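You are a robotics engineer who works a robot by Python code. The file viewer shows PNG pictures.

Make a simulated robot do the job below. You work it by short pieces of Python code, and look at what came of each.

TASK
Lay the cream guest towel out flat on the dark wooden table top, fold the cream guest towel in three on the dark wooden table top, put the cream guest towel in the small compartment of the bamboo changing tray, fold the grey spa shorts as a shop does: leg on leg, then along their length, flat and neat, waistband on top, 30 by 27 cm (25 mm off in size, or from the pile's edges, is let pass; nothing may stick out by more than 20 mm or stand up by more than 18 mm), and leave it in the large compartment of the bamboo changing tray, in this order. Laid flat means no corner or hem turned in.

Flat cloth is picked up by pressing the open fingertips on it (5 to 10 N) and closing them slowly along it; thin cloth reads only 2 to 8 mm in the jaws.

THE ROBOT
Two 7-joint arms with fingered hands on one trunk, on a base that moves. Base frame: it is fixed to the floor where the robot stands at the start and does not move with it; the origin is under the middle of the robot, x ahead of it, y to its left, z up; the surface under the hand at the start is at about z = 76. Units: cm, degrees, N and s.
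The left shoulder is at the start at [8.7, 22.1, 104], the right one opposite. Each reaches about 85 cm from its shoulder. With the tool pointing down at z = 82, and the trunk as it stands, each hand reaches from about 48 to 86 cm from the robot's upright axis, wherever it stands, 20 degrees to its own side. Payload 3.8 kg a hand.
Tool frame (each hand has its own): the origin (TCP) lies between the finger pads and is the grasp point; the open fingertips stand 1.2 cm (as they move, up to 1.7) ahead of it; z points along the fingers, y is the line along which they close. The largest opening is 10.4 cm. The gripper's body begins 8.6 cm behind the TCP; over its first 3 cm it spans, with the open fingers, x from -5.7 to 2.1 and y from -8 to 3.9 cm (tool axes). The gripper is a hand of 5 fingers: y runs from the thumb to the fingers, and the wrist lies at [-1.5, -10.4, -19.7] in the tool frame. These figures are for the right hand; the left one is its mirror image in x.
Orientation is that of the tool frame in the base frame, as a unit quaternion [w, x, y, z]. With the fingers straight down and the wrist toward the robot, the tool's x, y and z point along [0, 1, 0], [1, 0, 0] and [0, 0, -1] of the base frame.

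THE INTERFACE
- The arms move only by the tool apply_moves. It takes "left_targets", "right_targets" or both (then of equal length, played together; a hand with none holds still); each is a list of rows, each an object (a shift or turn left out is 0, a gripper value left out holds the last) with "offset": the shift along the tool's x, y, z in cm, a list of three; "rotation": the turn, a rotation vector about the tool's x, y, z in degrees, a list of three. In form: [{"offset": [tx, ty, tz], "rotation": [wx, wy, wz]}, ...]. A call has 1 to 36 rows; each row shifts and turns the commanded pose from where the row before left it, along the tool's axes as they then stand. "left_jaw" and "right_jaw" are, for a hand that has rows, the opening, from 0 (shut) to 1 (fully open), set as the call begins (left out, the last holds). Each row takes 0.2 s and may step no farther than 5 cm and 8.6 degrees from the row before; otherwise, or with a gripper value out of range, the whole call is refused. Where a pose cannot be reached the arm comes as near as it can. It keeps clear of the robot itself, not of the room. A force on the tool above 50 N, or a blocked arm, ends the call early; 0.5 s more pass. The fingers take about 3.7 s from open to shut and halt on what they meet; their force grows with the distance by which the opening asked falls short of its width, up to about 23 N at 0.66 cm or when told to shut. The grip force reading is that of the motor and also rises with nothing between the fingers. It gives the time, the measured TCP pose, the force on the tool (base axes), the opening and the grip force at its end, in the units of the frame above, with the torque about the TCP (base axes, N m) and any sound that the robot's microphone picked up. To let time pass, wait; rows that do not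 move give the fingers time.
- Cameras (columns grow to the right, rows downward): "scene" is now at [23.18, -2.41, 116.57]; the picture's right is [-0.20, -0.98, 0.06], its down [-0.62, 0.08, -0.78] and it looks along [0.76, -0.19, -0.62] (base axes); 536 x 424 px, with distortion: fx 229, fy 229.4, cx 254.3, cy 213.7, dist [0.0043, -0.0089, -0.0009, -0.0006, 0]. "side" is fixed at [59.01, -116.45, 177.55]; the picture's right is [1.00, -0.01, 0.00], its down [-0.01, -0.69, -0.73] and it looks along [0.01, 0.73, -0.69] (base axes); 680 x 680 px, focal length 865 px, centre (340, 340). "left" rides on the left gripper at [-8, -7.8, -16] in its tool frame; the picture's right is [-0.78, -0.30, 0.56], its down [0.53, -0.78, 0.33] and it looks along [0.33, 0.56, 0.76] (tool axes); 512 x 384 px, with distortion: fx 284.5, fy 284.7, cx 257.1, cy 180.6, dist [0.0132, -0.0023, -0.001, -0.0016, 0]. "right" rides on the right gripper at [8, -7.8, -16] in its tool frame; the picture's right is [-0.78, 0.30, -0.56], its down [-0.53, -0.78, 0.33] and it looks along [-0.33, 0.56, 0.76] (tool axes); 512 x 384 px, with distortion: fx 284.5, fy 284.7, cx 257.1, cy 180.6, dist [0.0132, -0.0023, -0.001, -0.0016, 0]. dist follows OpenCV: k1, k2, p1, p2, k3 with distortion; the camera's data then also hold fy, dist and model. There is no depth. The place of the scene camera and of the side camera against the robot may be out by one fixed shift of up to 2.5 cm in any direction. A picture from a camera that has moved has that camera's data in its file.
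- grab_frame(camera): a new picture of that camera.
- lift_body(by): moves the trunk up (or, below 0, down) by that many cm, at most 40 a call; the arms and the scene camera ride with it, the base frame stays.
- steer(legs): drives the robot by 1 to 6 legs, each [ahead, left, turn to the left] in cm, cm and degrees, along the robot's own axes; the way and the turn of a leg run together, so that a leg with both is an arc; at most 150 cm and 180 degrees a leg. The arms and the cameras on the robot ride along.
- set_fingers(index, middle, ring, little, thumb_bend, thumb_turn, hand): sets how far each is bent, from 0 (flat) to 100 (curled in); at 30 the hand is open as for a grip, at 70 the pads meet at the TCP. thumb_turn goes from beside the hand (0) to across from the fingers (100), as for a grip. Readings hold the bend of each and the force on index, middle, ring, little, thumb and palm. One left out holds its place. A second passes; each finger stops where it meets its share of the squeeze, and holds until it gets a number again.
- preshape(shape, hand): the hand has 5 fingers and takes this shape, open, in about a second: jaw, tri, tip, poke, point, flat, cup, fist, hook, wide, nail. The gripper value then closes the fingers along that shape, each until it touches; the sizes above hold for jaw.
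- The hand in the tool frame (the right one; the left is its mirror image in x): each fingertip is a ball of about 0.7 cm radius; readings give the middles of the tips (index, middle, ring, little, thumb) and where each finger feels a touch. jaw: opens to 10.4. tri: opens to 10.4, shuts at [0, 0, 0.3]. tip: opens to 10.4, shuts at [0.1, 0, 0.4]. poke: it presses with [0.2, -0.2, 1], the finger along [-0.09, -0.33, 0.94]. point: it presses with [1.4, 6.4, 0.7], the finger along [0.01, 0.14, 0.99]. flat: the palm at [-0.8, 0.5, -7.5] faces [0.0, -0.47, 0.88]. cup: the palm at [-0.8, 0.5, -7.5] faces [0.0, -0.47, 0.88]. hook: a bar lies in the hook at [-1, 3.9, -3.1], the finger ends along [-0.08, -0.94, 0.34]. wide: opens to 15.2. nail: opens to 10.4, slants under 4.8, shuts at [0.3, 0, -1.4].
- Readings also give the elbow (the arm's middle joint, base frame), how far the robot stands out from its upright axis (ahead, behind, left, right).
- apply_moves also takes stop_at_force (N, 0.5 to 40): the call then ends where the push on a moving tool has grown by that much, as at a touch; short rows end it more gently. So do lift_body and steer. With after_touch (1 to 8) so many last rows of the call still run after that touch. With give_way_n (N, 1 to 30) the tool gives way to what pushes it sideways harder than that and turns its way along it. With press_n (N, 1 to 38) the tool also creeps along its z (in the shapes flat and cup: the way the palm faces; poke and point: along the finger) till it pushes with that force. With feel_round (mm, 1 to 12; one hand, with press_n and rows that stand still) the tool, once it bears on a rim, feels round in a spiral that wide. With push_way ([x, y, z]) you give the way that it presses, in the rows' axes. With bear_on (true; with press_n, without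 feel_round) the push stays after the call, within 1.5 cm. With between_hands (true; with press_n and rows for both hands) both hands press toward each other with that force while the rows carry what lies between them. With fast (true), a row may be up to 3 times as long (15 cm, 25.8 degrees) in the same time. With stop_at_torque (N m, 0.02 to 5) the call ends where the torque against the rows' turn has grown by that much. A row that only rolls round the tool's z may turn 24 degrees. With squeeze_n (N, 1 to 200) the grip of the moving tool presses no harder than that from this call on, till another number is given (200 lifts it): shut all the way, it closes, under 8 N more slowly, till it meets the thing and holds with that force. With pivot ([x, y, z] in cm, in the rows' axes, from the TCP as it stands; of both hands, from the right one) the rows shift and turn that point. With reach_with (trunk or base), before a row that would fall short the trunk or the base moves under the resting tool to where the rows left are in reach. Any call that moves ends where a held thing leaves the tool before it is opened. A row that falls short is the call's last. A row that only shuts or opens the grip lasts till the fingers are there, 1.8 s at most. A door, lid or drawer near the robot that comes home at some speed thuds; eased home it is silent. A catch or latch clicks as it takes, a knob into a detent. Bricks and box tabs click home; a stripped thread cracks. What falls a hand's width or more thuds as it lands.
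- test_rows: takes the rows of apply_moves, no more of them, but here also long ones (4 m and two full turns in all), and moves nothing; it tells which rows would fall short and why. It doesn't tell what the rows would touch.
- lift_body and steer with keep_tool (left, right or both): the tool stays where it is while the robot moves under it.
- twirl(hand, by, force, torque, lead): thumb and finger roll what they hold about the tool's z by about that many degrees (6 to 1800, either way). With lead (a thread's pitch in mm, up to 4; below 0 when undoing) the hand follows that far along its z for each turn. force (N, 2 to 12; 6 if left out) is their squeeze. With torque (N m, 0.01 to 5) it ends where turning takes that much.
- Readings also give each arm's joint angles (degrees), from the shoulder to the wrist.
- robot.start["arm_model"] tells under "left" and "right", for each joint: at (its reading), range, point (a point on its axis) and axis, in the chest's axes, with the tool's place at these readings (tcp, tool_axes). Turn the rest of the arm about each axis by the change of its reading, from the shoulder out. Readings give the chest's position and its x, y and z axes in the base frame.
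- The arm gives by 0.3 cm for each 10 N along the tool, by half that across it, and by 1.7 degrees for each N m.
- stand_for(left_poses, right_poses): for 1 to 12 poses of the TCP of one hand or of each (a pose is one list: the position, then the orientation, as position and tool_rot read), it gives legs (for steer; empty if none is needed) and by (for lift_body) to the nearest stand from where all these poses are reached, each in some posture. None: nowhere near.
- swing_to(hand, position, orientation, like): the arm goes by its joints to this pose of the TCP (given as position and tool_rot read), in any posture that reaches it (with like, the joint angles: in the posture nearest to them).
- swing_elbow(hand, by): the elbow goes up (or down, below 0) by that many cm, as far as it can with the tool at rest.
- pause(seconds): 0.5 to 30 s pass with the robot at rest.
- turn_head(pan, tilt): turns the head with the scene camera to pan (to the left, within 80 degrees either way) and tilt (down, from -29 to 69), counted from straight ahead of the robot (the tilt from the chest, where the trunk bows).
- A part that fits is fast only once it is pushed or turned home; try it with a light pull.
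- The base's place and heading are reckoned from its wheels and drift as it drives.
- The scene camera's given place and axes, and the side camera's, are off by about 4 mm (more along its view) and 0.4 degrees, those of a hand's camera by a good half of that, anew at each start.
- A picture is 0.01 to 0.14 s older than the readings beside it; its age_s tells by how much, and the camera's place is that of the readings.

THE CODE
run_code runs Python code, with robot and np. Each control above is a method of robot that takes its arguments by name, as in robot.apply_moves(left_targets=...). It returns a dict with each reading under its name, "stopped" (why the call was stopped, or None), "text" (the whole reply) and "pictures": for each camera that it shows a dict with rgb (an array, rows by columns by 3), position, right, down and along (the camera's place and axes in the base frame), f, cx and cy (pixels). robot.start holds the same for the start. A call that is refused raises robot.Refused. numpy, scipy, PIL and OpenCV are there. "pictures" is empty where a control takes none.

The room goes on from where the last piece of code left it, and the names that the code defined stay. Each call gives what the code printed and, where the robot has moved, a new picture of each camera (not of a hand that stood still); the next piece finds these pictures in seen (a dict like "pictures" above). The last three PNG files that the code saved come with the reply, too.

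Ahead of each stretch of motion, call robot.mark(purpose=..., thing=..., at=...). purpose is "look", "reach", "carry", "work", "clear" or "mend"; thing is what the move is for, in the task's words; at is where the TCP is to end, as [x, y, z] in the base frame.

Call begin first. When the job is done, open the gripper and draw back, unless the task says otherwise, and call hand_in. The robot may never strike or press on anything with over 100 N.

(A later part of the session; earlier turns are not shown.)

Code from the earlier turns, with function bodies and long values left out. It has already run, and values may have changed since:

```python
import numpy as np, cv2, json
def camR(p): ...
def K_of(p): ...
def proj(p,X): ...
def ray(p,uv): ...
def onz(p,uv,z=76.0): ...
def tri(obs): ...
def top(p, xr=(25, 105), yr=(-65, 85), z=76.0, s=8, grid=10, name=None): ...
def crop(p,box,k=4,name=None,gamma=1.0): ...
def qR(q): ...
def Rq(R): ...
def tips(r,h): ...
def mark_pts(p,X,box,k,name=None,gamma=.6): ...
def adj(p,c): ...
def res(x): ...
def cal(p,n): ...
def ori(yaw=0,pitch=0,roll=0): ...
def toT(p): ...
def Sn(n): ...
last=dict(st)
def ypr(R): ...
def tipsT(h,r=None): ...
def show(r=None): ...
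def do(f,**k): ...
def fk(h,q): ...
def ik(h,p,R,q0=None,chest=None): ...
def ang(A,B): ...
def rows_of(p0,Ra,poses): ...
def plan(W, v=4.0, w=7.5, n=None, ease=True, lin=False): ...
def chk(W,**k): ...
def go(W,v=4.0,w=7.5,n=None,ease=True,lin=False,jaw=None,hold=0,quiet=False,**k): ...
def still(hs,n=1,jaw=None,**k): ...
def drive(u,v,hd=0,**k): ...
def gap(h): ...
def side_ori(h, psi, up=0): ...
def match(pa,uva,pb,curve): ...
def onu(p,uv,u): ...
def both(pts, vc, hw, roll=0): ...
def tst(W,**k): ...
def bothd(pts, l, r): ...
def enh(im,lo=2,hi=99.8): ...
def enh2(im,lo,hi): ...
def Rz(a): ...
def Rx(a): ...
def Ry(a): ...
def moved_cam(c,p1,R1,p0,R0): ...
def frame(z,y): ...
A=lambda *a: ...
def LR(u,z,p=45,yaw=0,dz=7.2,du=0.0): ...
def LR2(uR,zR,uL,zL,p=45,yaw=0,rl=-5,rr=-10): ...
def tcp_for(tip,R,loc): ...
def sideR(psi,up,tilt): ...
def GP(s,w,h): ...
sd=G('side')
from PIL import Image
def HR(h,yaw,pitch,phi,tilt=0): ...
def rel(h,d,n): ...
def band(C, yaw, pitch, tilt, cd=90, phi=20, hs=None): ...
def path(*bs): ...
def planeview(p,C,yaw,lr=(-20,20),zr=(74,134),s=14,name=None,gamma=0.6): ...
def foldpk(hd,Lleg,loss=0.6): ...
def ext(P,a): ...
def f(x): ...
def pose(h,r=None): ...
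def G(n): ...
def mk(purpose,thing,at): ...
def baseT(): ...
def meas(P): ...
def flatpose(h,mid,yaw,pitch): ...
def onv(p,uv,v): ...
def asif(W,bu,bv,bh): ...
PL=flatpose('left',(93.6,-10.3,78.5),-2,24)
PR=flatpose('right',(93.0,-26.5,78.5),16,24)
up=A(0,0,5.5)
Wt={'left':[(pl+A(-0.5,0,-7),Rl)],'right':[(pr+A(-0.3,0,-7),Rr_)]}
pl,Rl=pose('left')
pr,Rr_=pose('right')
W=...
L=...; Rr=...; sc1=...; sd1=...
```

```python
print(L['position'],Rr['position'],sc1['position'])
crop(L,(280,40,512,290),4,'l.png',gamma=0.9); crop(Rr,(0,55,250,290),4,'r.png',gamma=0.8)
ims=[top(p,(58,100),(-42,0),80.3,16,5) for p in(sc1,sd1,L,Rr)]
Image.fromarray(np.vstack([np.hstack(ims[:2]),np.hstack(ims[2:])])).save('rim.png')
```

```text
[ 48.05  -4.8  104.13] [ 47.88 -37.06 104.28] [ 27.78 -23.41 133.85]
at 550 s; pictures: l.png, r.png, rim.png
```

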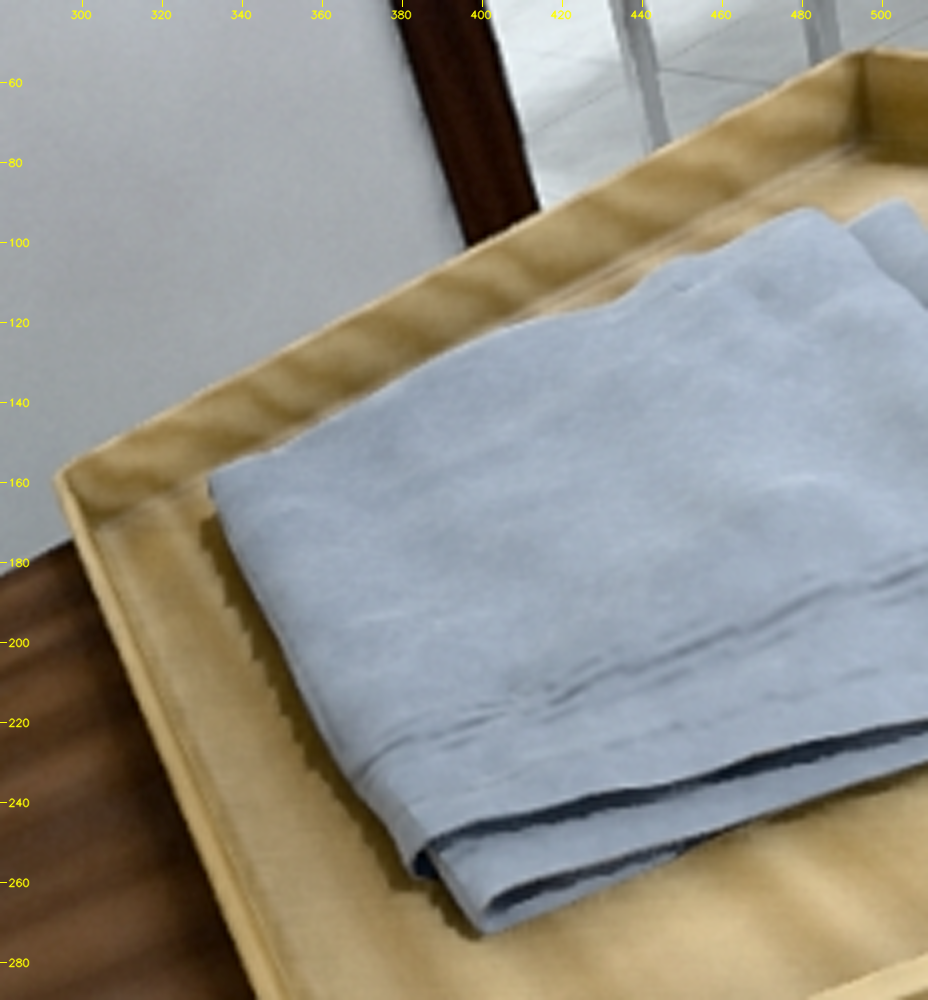

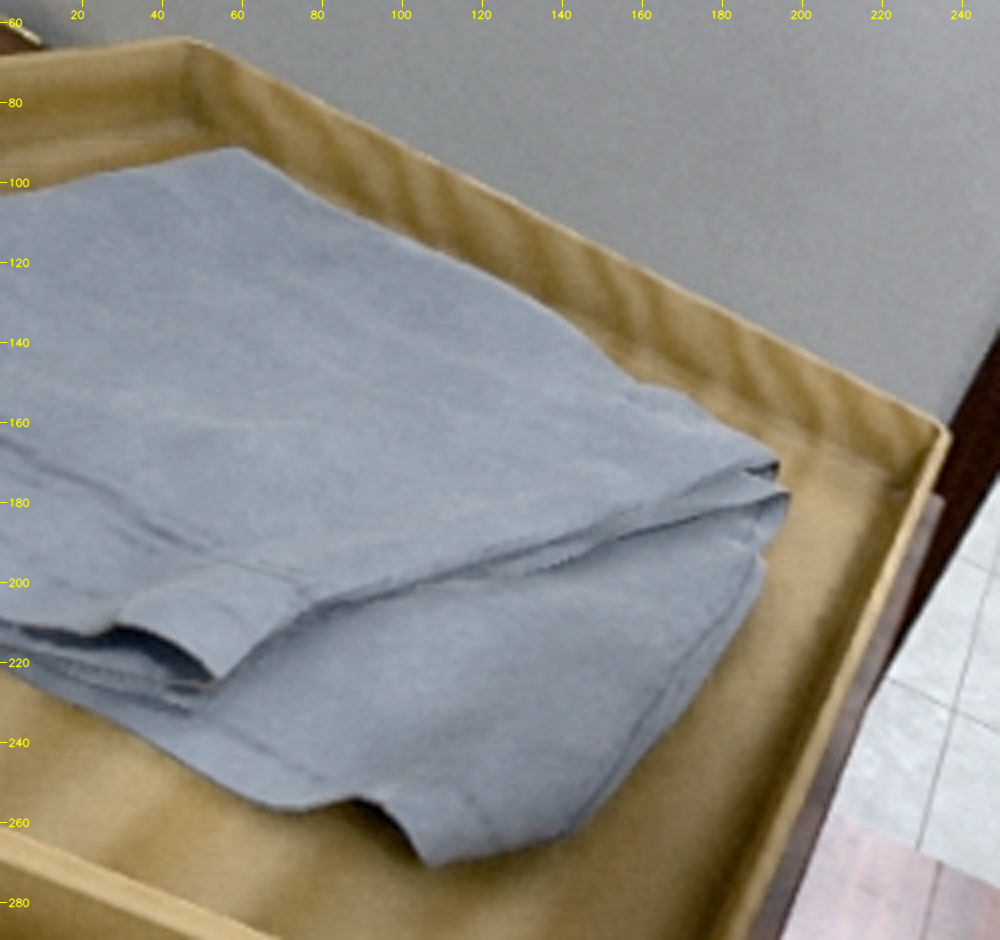

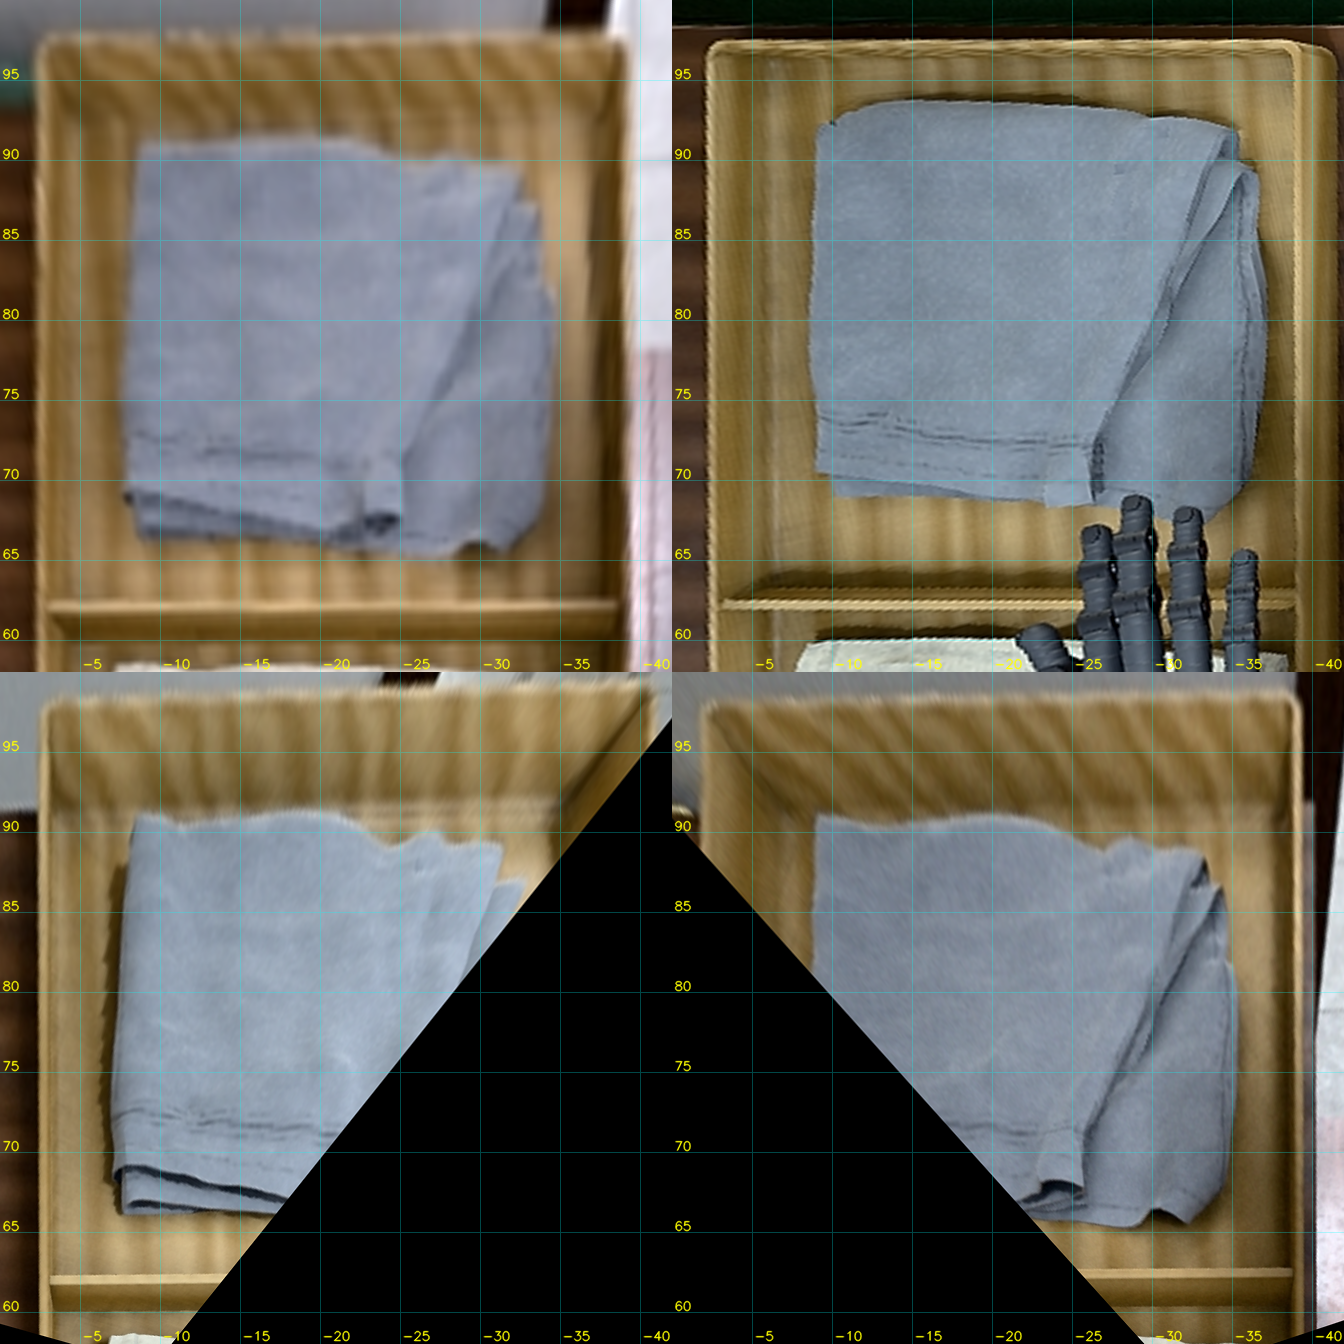

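```python
def T(nm,*o):
    X,e=tri(list(o)); print(nm,np.round(X,1),[x.tolist() for x in e])
T('band outer corner',(Rr,(54,224)),(sd1,(339,493)))
T('arch apex',(Rr,(29,210.5)),(sd1,(340.5,477)))
T('seam outer',(Rr,(76,201)),(sd1,(364,494)))
T('seam left feature',(L,(409,216.5)),(sd1,(388,433)))
T('band left top',(L,(388,249)),(sd1,(376,406.5)))
T('inner fold corner',(L,(401,270)),(sd1,(365,410.5)))
T('fold left',(L,(332.5,159)),(sd1,(516,431)),(Rr,(58,91.5)))
T('dimple',(L,(450,111)),(sd1,(486,532)))
T('hem outer',(Rr,(107,271)),(sd,(0,0))) if 0 else None
T('inner loop R',(Rr,(196,177.5)),(sd1,(480,578)),(L,(503,90)))
T('outer loop R',(Rr,(192,169.5)),(sd1,(494,576)),(L,(481,92)))
print(np.round(onz(Rr,[(107,271),(143,262),(170,232),(190,195),(75,257),(88,253.5)],77.1),1))
print(np.round(onz(L,[(384,256),(368,235),(350,195),(332,161)],78.0),1))
```

```text
band outer corner [ 68.5 -25.4  79.3] [[0.8, 1.2], [0.4, -1.0]]
arch apex [ 68.2 -23.1  80. ] [[0.8, 1.1], [0.3, -0.9]]
seam outer [ 72.1 -25.   79.7] [[0.6, 0.9], [0.3, -0.8]]
seam left feature [ 73.3 -12.3  78.8] [[2.9, 1.2], [1.6, -1.4]]
band left top [70.3 -8.1 79.1] [[-0.7, -0.3], [-0.3, 0.3]]
inner fold corner [68.5 -8.1 77.7] [[-1.5, -0.8], [-0.7, 0.5]]
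fold left [91.8 -8.6 79.7] [[-1.0, -0.0], [-0.7, -0.0], [1.0, 0.5]]
dimple [ 89.5 -27.1  79.3] [[0.6, 0.1], [0.5, -0.5]]
inner loop R [ 89.3 -34.2  78.7] [[1.3, -0.3], [-1.4, 0.1], [-2.1, 1.1]]
outer loop R [ 91.3 -32.9  78.5] [[1.7, -0.0], [0.9, -2.3], [0.9, 1.8]]
[[ 67.9 -31.6  77.1]
 [ 70.7 -34.2  77.1]
 [ 76.7 -35.   77.1]
 [ 86.1 -34.6  77.1]
 [ 67.9 -28.3  77.1]
 [ 68.9 -29.   77.1]]
[[70.6 -7.5 78. ]
 [74.3 -7.2 78. ]
 [82.9 -8.1 78. ]
 [94.2 -8.7 78. ]]
at 550 s; pictures: none, as the robot has not moved
```

```python
mk('reach','grey spa shorts',(72.6,-8.4,82))
do(robot.preshape,shape='poke',hand='left')
ft=np.array(last['left_fingertips']); print(ft)
RLp=ori(0,22,-24)
tipL=A(72.6,-8.45,81.8)
pL=tcp_for(tipL,RLp,ft[0]); print(np.round(pL+ft@RLp.T,1),'wrist',pL+RLp@A(1.5,-10.4,-19.7),'cam',pL+RLp@A(-8,-7.8,-16))
ftr=np.array(last['right_fingertips']); RRp=ori(8,12,0)
pR=tcp_for((77.5,-31.8,81.5),RRp,ftr[1]); print(np.round(pR+ftr@RRp.T,1),'wrist',pR+RRp@A(-1.5,-10.4,-19.7),'cam',pR+RRp@A(8,-7.8,-16),'palm',pR+RRp@A(-.8,.5,-7.5))
W={'left':[(pL+A(-1.5,1.5,4),RLp),(pL,RLp)],'right':[(pR+A(-1,-1.5,5),RRp),(pR,RRp)]}
if tst(W,v=3) and tst({'left':[(pL-A(0,0,4.2),RLp)],'right':[(pR-A(0,0,4),RRp)]}):
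    go(W,v=3)
    print(np.round(tipsT('left'),1)); print(np.round(tipsT('right'),1))
    sd1=G('side'); L1=G('left'); crop(sd1,(260,330,560,620),4,'sdc.png',gamma=0.8)
    im=crop(L1,(120,80,440,384),3,gamma=0.8)
    for X,c in[(tipsT('left')[0],(255,0,0)),(A(72.6,-8.45,78.9),(0,255,0))]:
        u=proj(L1,X)[0]; cv2.circle(im,(int((u[0]-120+.5)*3),int((u[1]-80+.5)*3)),4,c,-1)
    Image.fromarray(im).save('l.png')
```

```text
[[-0.25  0.36  0.42]
 [ 0.86 -0.45 -4.25]
 [ 2.45 -0.68 -4.8 ]
 [ 3.75 -0.8  -5.46]
 [-1.31  0.08 -3.79]]
[[72.6 -8.4 81.8]
 [70.4 -5.5 85. ]
 [70.3 -3.9 84.8]
 [70.1 -2.4 84.8]
 [70.7 -7.7 85.7]] wrist [56.    1.33 94.15] cam [58.23 -8.85 95.57]
[[ 75.9 -29.9  81.3]
 [ 77.5 -31.8  81.5]
 [ 77.  -34.1  81.7]
 [ 75.  -36.7  82.5]
 [ 71.5 -27.4  83.1]] wrist [ 53.62 -35.65  94.47] cam [ 55.58 -25.78  91.4 ] palm [ 66.59 -33.12  84.81]
9 every row is in reach
left 
8 every row is in reach
left 
t 552.8 stopped None base [4.16, -28.91, -14.2] chest [ 11.02 -26.81 121.2 ]
  left [72.09 -8.06 81.92] ypr [ -0.43  21.87 -23.77] F [-0.31 -1.53  0.8 ] open 0.0 grip 0.0 ff [0.0, 0.1, 0.0, 0.0, 0.0, 0.0] q [20.9, 37.5, -33.1, 91.9, 31.4, -24.0, 34.5]
  right [ 67.56 -32.16  77.29] ypr [ 7.82 12.12  0.05] F [ 0.23 -0.46  0.4 ] open 0.0 grip 0.0 ff [0.0, 0.0, 0.0, 0.0, 0.0, 0.0] q [28.0, 29.3, -51.6, 96.6, -1.2, -54.6, 53.4]
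  err {'left': [-0.07, -0.01, -0.01], 'right': [0.03, 0.02, -0.08]}
[[72.2 -8.5 81.9]
 [70.3 -5.4 85.3]
 [69.9 -3.5 85.4]
 [69.9 -2.2 85.4]
 [70.3 -7.  85.5]]
[[ 76.  -29.9  81.3]
 [ 77.5 -31.8  81.4]
 [ 77.  -34.1  81.7]
 [ 75.  -36.7  82.5]
 [ 71.6 -27.4  83.1]]
at 553 s; pictures: scene, right, left, side, sdc.png, l.png
```

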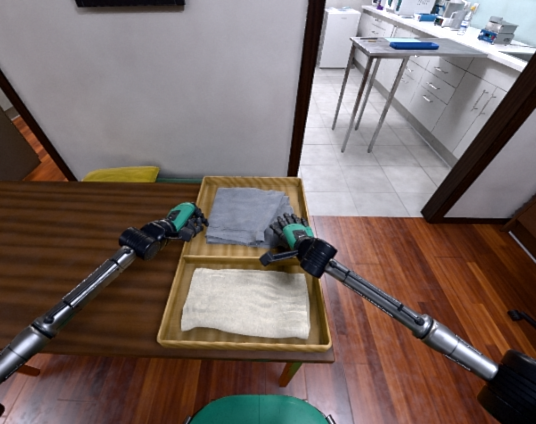

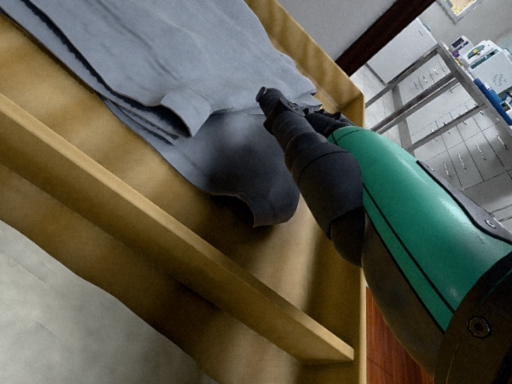

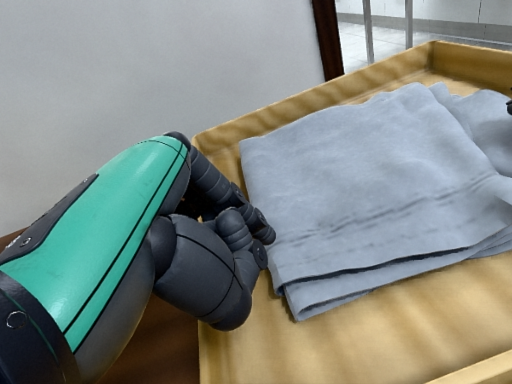

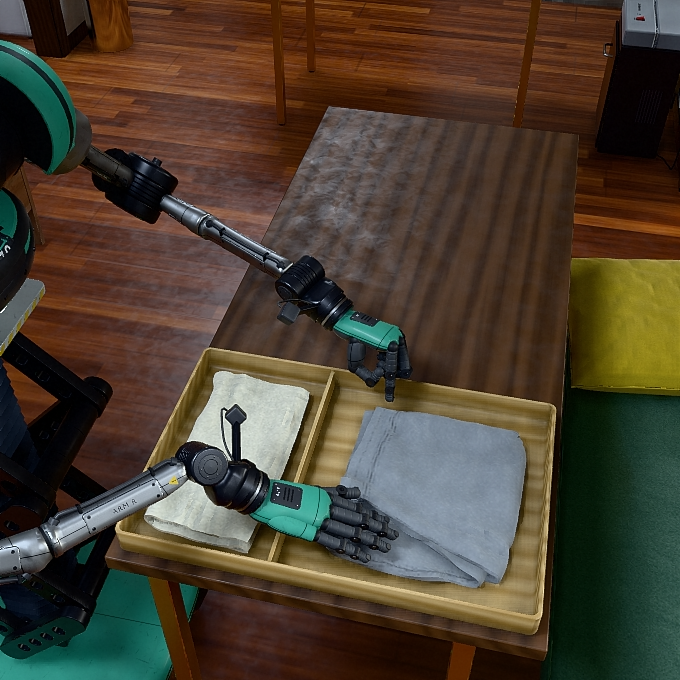

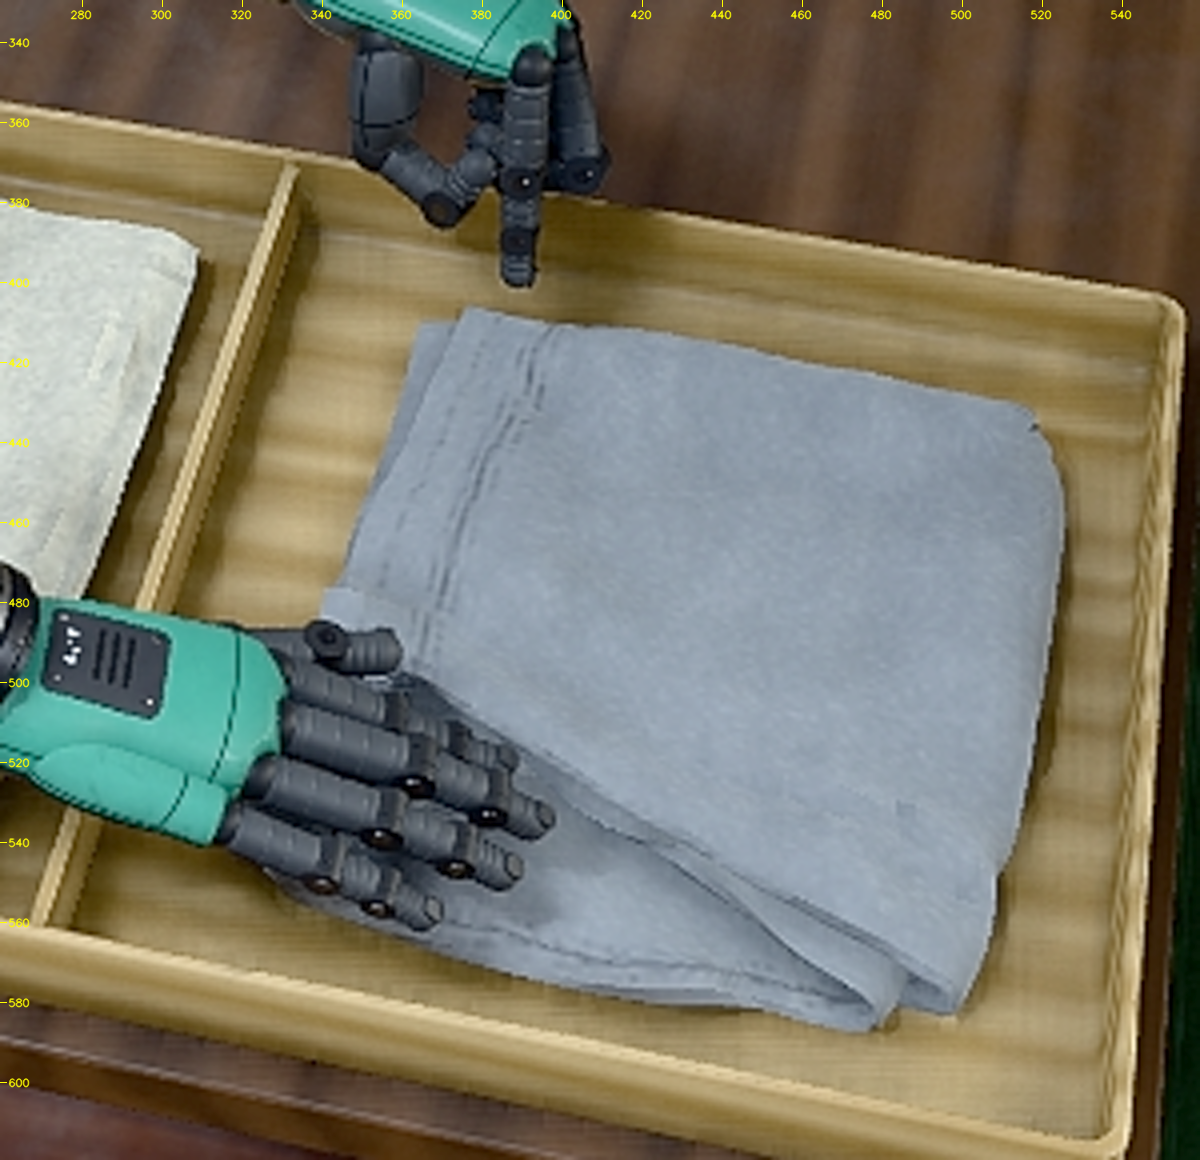

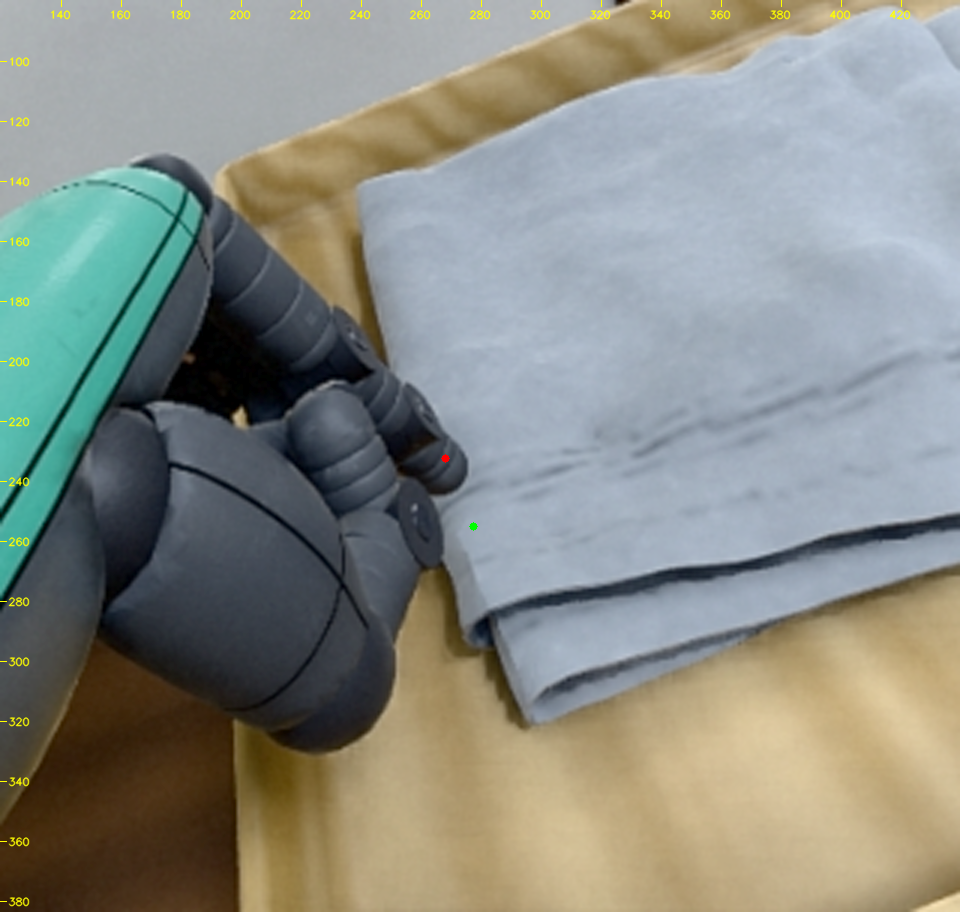

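```python
ft=np.array(last['left_fingertips']); RLp=ori(0,22,-30)
pr,Rr_=pose('right')
pL=tcp_for((72.5,-8.7,79.3),RLp,ft[0])
mk('work','grey spa shorts',pL+A(0,2.5,-1.3))
go({'left':[(pL,RLp)],'right':[(pr+A(0,0,-2.6),Rr_)]},v=1.0,quiet=True)
pr,Rr_=pose('right'); F0=np.array(last['left_ft_force'])
go({'right':[(pr+A(0,0,-1.4),Rr_)]},v=0.4,ease=False,stop_at_force=3,quiet=True); print(last['stopped'],last['right_ft_force'],np.round(tipsT('right')[:3],1).tolist())
pl,Rl=pose('left'); dnL=(Rl.T@A(0,0,-1)).tolist()
still(['left'],n=6,press_n=3,push_way=dnL); print(last['stopped'],last['left_ft_force'],np.round(tipsT('left'),1).tolist())
pl,Rl=pose('left')
go({'left':[(pl+A(0.1,2.5,0),Rl)]},n=7,press_n=3,push_way=dnL); print(np.round(tipsT('left'),1).tolist())
sd1=G('side'); L1=G('left'); crop(sd1,(260,330,560,620),4,'sdc.png',gamma=0.8); crop(L1,(160,60,512,384),3,'l.png',gamma=0.8)
top(L1,(58,100),(-42,0),78,16,5,name='tops.png')
```

```text
stopped in row 4 (right hand): the force on the tool changed by as much as was asked; the commanded pose now lies on the row's line, as far along as the tool got [0.4, 0.1, 0.9] [[76.1, -29.8, 78.2], [77.5, -31.9, 78.0], [77.0, -34.1, 78.2]]
None [0.3, -1.3, 2.6] [[72.5, -8.7, 79.2], [70.8, -5.2, 82.3], [70.4, -3.3, 82.2], [70.3, -2.0, 82.2], [70.8, -6.8, 82.6]]
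t 559.8 stopped None base [4.16, -28.91, -14.2] chest [ 10.99 -26.8  121.2 ]
  left [72.57 -5.85 79.12] ypr [  0.23  22.01 -30.24] F [ 0.67 -2.82  1.9 ] open 0.0 grip 0.1 ff [0.1, 0.0, 0.0, 0.0, 1.4, 0.1] q [31.0, 45.4, -50.6, 81.7, 53.7, -7.1, 28.7]
  right [ 67.55 -32.15  73.78] ypr [ 7.99 12.28  0.05] F [0.09 0.44 1.8 ] open 9.6 grip 0.0 ff [0.0, 0.1, 0.1, 0.0, 0.1, 0.0] q [26.3, 27.0, -52.0, 90.6, -5.0, -49.3, 55.0]
  err {'left': [-0.01, -0.06, -0.06]}
[[72.6, -6.2, 79.1], [70.9, -2.8, 82.2], [70.4, -0.9, 82.2], [70.4, 0.5, 82.0], [70.8, -4.4, 82.6]]
at 560 s; pictures: scene, right, left, side, sdc.png, l.png, tops.png
```

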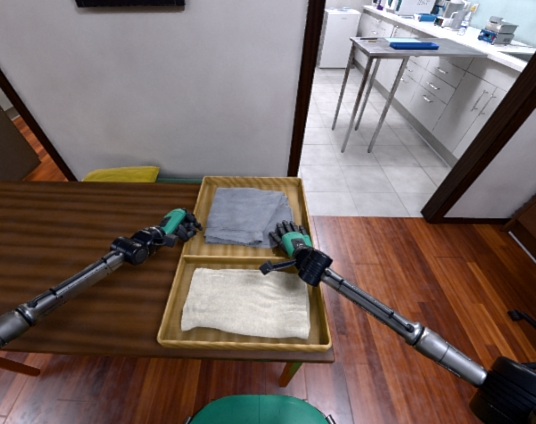

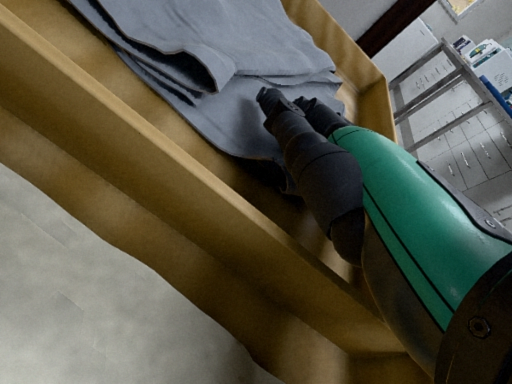

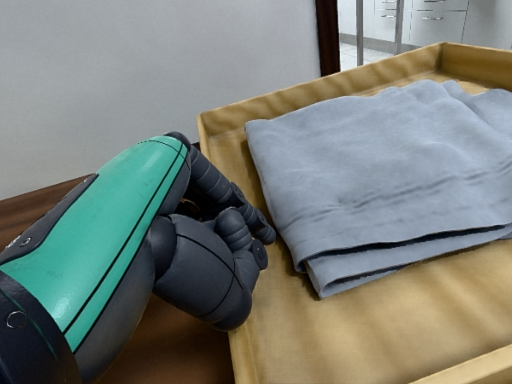

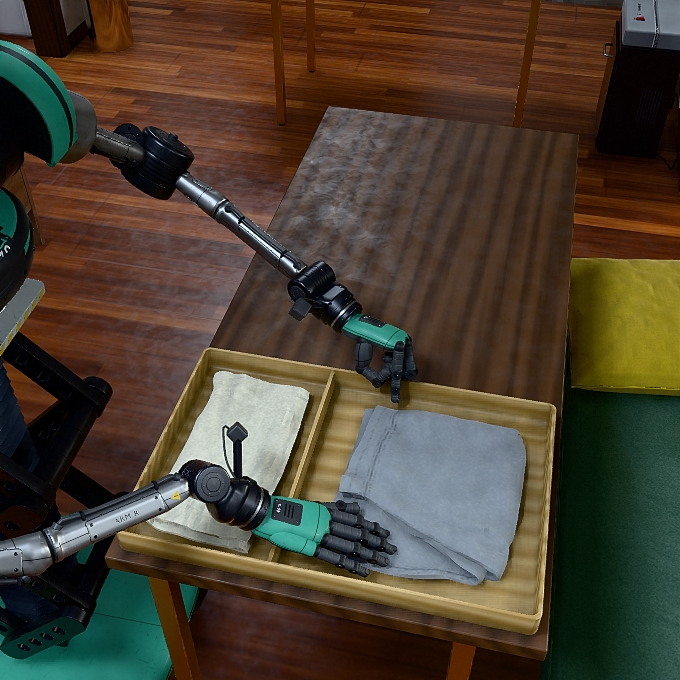

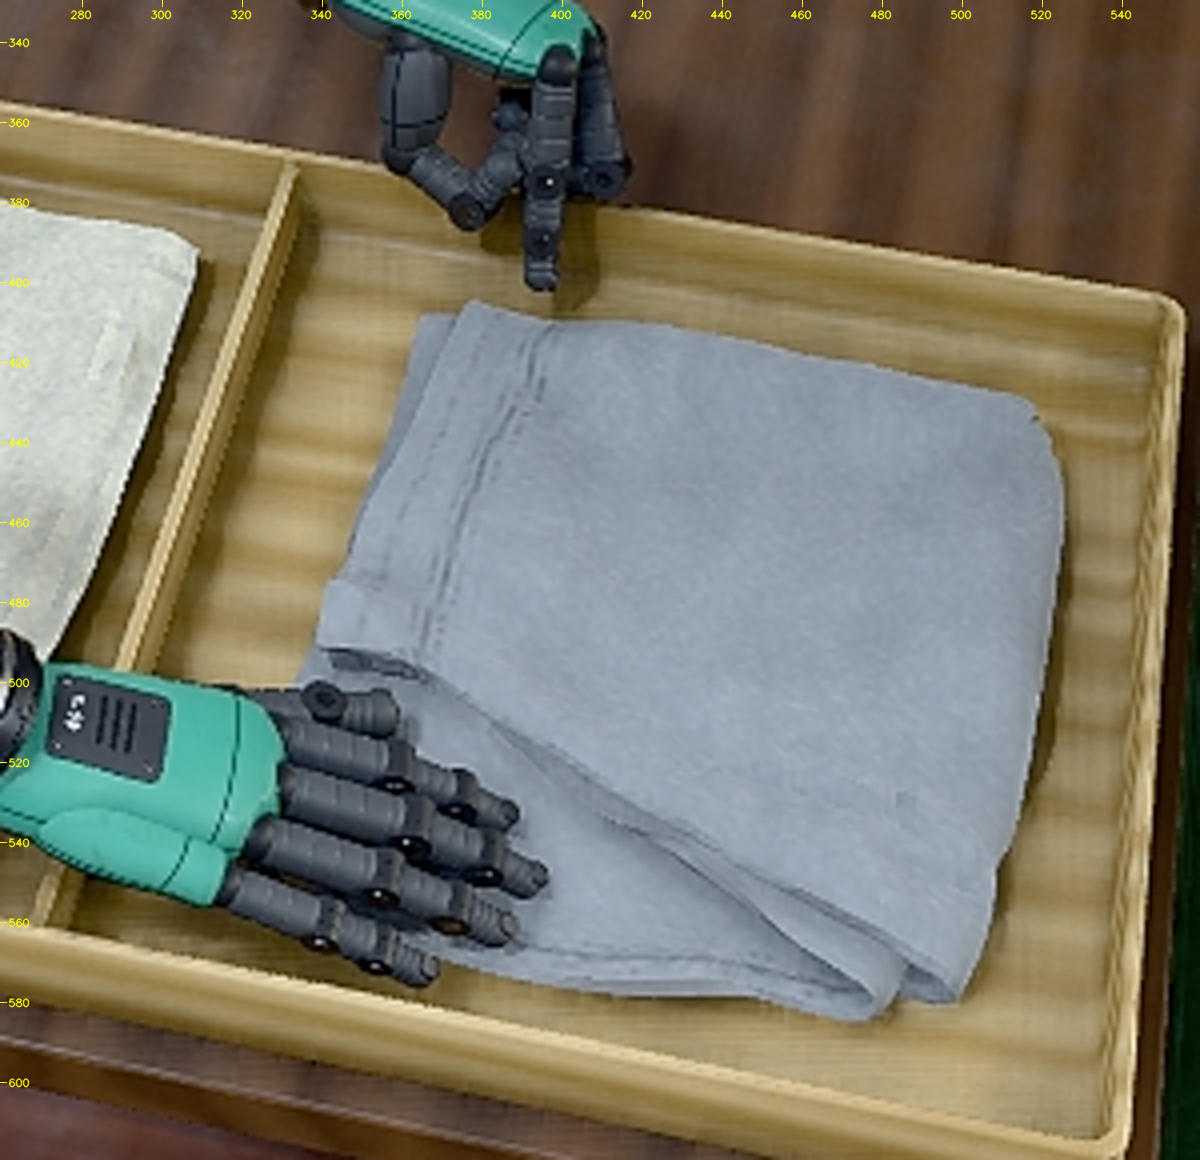

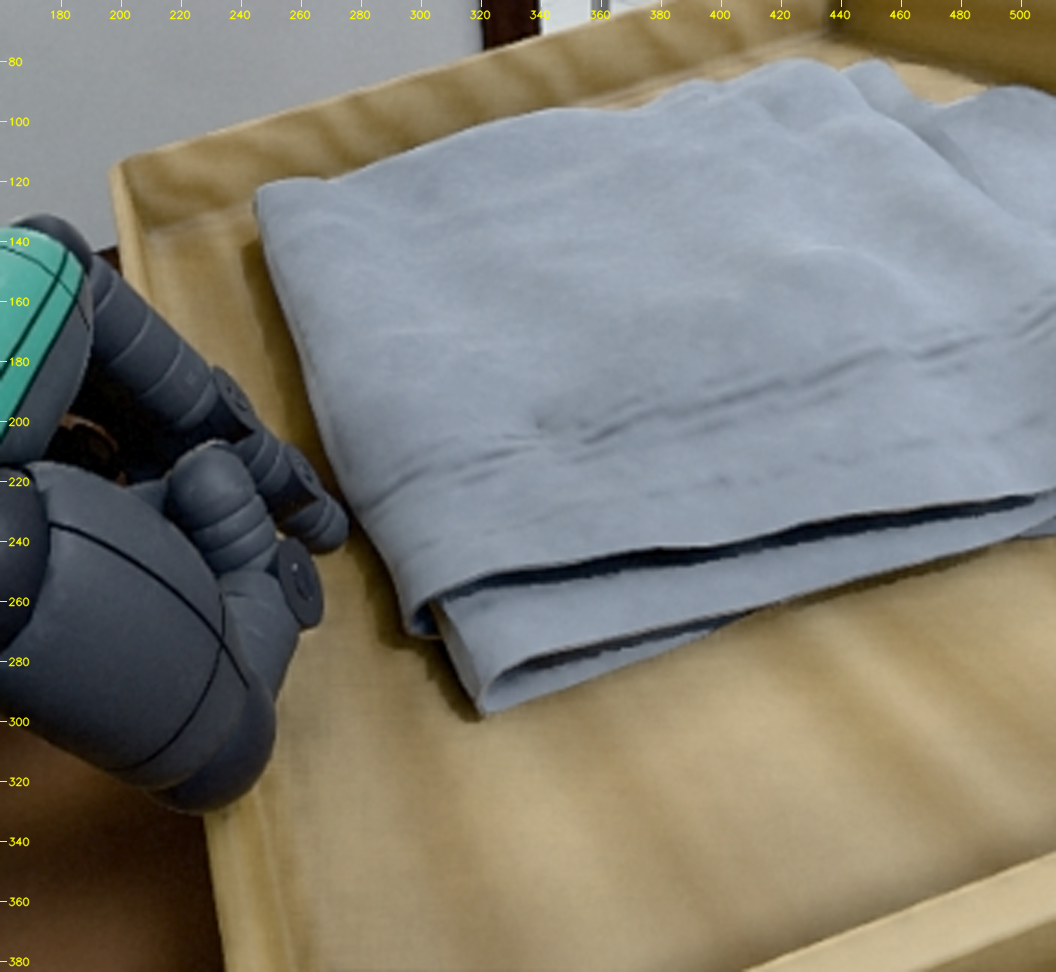

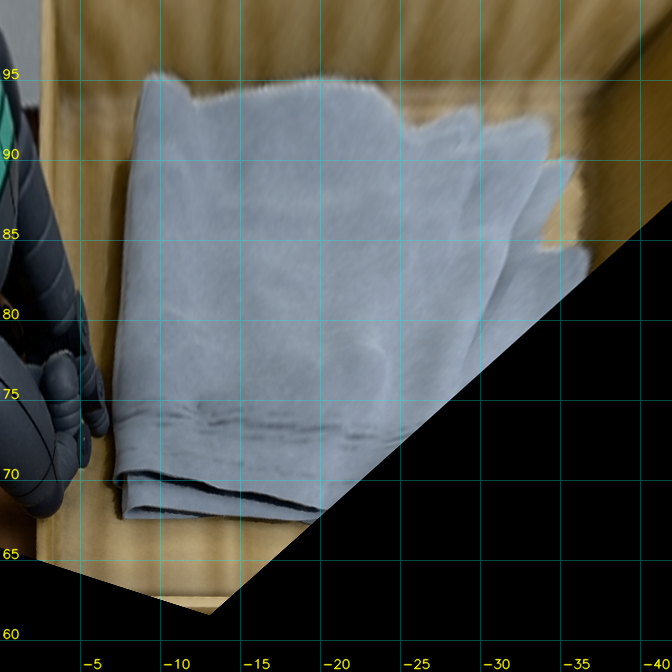

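```python
ft=np.array(last['left_fingertips']); RLp=ori(0,8,-20)
pl,Rl=pose('left')
pL=tcp_for((72.4,-8.6,78.9),RLp,ft[0])
mk('mend','grey spa shorts',pL)
W={'left':[(pl+A(0,-0.5,1.5),ori(0,17,-27)),(pL+A(0,0,1.6),RLp),(pL,RLp)]}
if tst(W,v=1.2,w=4):
    go(W,v=1.2,w=4,quiet=True); print(last['left_ft_force'],last['left_finger forces'])
    pl,Rl=pose('left'); dnL=(Rl.T@A(0,0,-1)).tolist()
    still(['left'],n=6,press_n=3.5,push_way=dnL); show(); print(np.round(tipsT('left'),1).tolist())
    sd1=G('side'); L1=G('left'); crop(sd1,(260,330,560,620),4,'sdc.png',gamma=0.8); crop(L1,(160,60,512,384),3,'l.png',gamma=0.8)
```

```text
8 every row is in reach
left 
[-0.2, -0.7, 0.6] [0.0, 0.0, 0.0, 0.1, 0.0, 0.0]
t 563.6 stopped None base [4.16, -28.91, -14.2] chest [ 10.98 -26.82 121.2 ]
  left [72.34 -8.22 78.32] ypr [  0.2    7.99 -20.04] F [ 0.04 -0.92  1.2 ] open 0.0 grip 0.1 ff [0.0, 0.1, 0.0, 0.1, 0.0, 0.0] q [31.8, 36.5, -42.8, 84.2, 36.2, -36.3, 37.9]
  right [ 67.55 -32.17  73.78] ypr [ 7.99 12.28  0.05] F [-0.25  0.14  1.4 ] open 9.6 grip 0.0 ff [0.0, 0.0, 0.1, 0.1, 0.0, 0.0] q [26.3, 27.0, -51.9, 90.6, -5.0, -49.3, 55.1]
[[72.3, -8.5, 78.0], [71.4, -5.8, 82.2], [70.9, -4.0, 82.6], [70.8, -2.6, 82.7], [71.5, -7.4, 82.3]]
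at 564 s; pictures: scene, left, side, sdc.png, l.png
```

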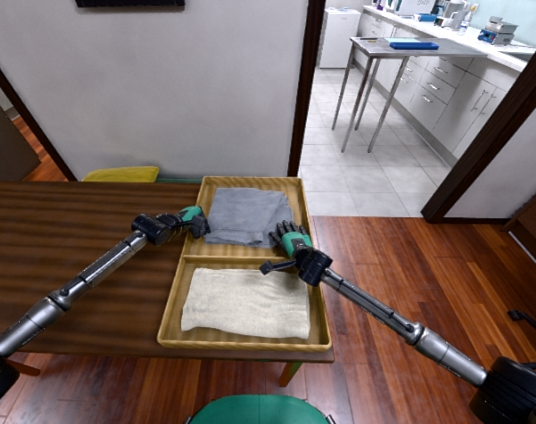

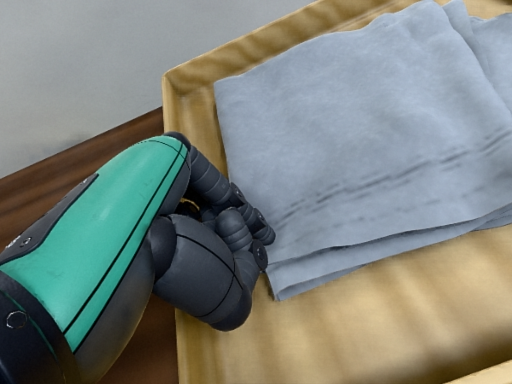

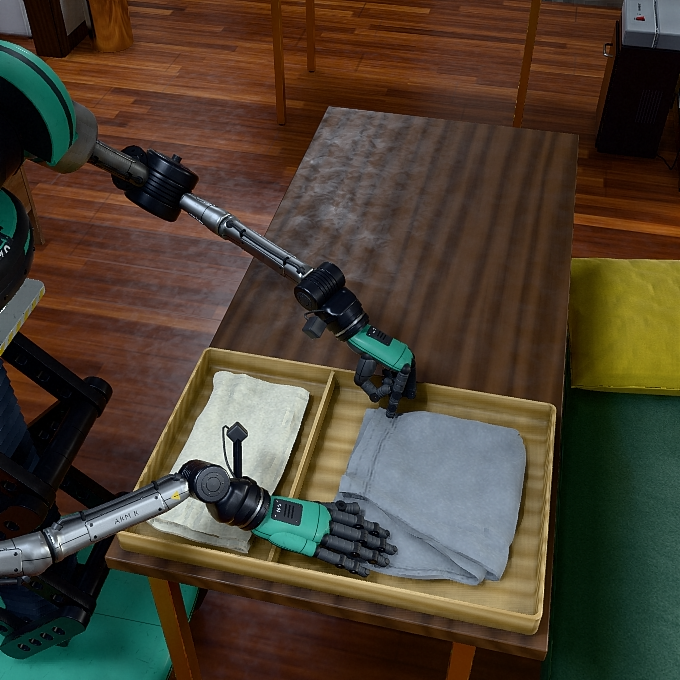

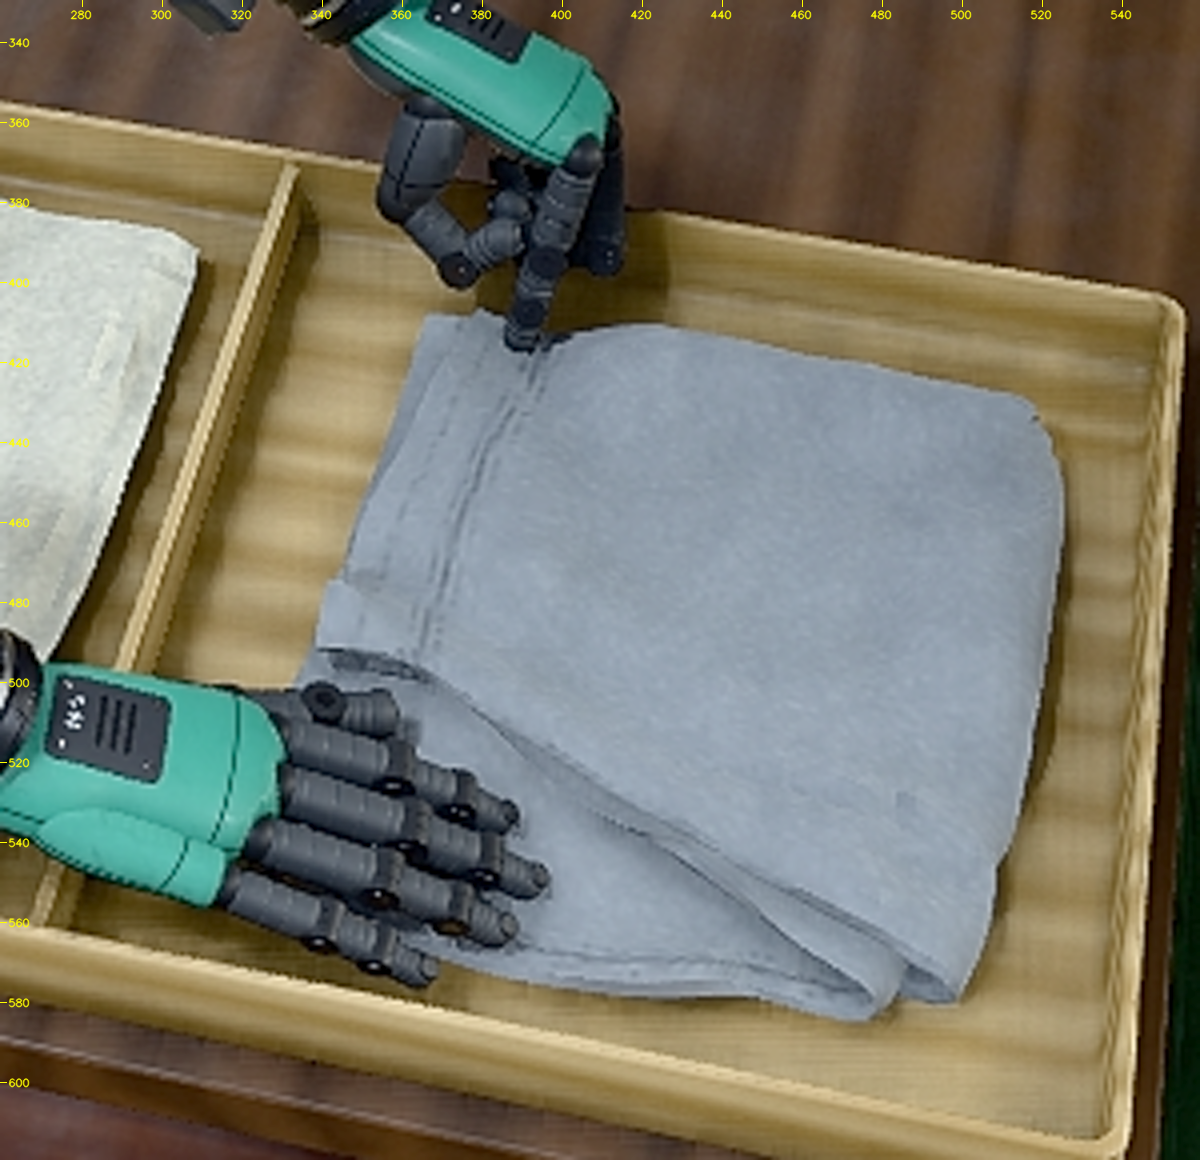

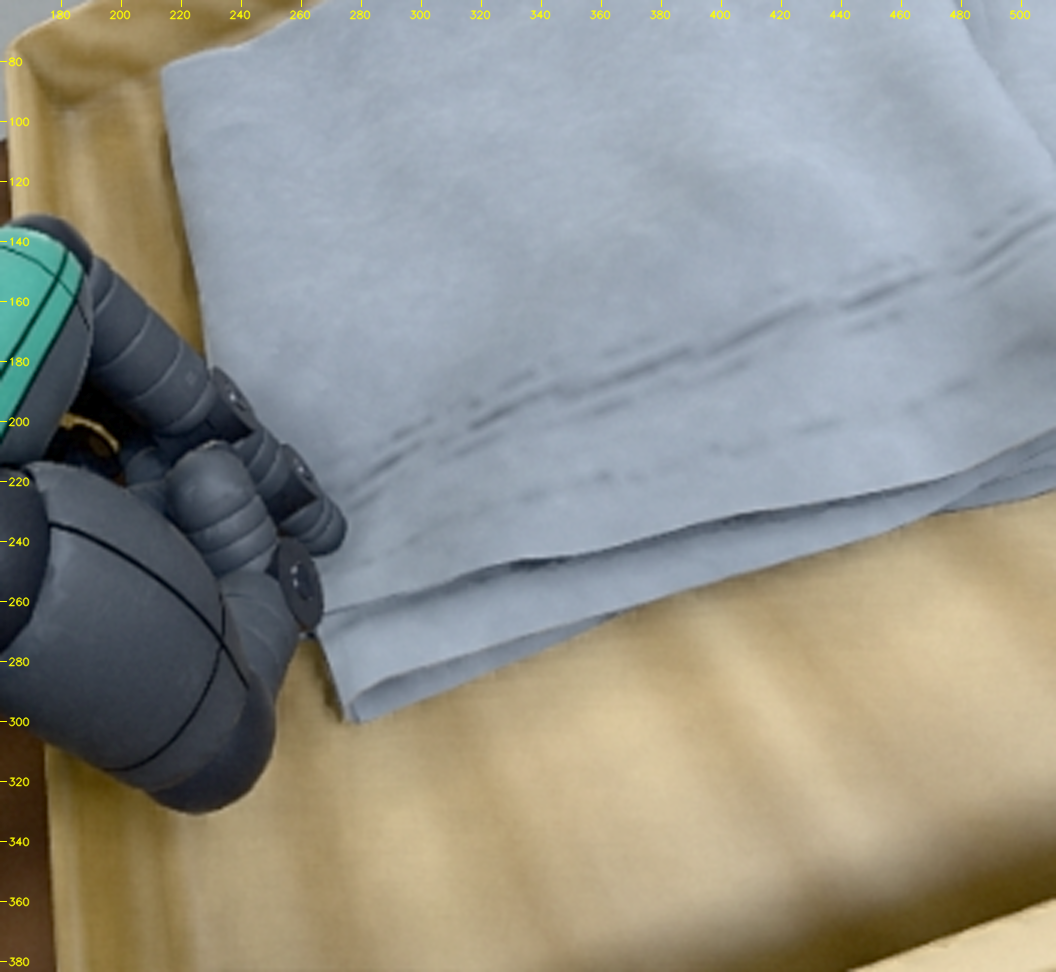

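```python
Z=[{'offset':[0,0,0]}]
mk('work','grey spa shorts',pose('left')[0]+A(0,1.8,0))
r=do(robot.apply_moves,left_targets=Z*3+rel('left',(0.1,1.8,0),6),right_targets=Z*3+rel('right',(0,-1.0,0),6),press_n=2.5)
show(); print(np.round(tipsT('left'),1).tolist()); print(np.round(tipsT('right'),1).tolist())
sd1=G('side'); L1=G('left'); crop(sd1,(260,330,560,620),4,'sdc.png',gamma=0.8); crop(L1,(160,60,512,384),3,'l.png',gamma=0.8)
top(sd1,(58,100),(-42,0),78,16,5,name='tops.png')
```

```text
t 566.0 stopped None base [4.16, -28.92, -14.3] chest [ 10.94 -26.96 121.2 ]
  left [72.35 -7.27 78.24] ypr [ -0.51   8.39 -19.62] F [ -0.04 -12.76   6.6 ] open 0.0 grip 0.1 ff [0.0, 0.0, 12.0, 0.0, 0.0, 0.1] q [31.9, 37.8, -43.0, 83.7, 38.6, -34.9, 35.6]
  right [ 67.41 -33.13  73.57] ypr [ 8.34 12.29 -0.15] F [0.29 3.5  1.7 ] open 9.6 grip 0.0 ff [0.0, 0.0, 0.0, 2.8, 0.1, 0.0] q [25.9, 28.3, -51.7, 91.0, -4.3, -48.3, 54.6]
[[72.6, -7.6, 78.0], [71.4, -4.9, 82.1], [71.1, -3.0, 82.4], [70.8, -1.7, 82.6], [71.5, -6.5, 82.2]]
[[76.0, -30.6, 78.1], [77.5, -32.7, 77.8], [76.9, -35.0, 78.0], [74.8, -37.5, 78.9], [71.3, -28.3, 79.3]]
at 566 s; pictures: scene, right, left, side, sdc.png, l.png, tops.png
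```

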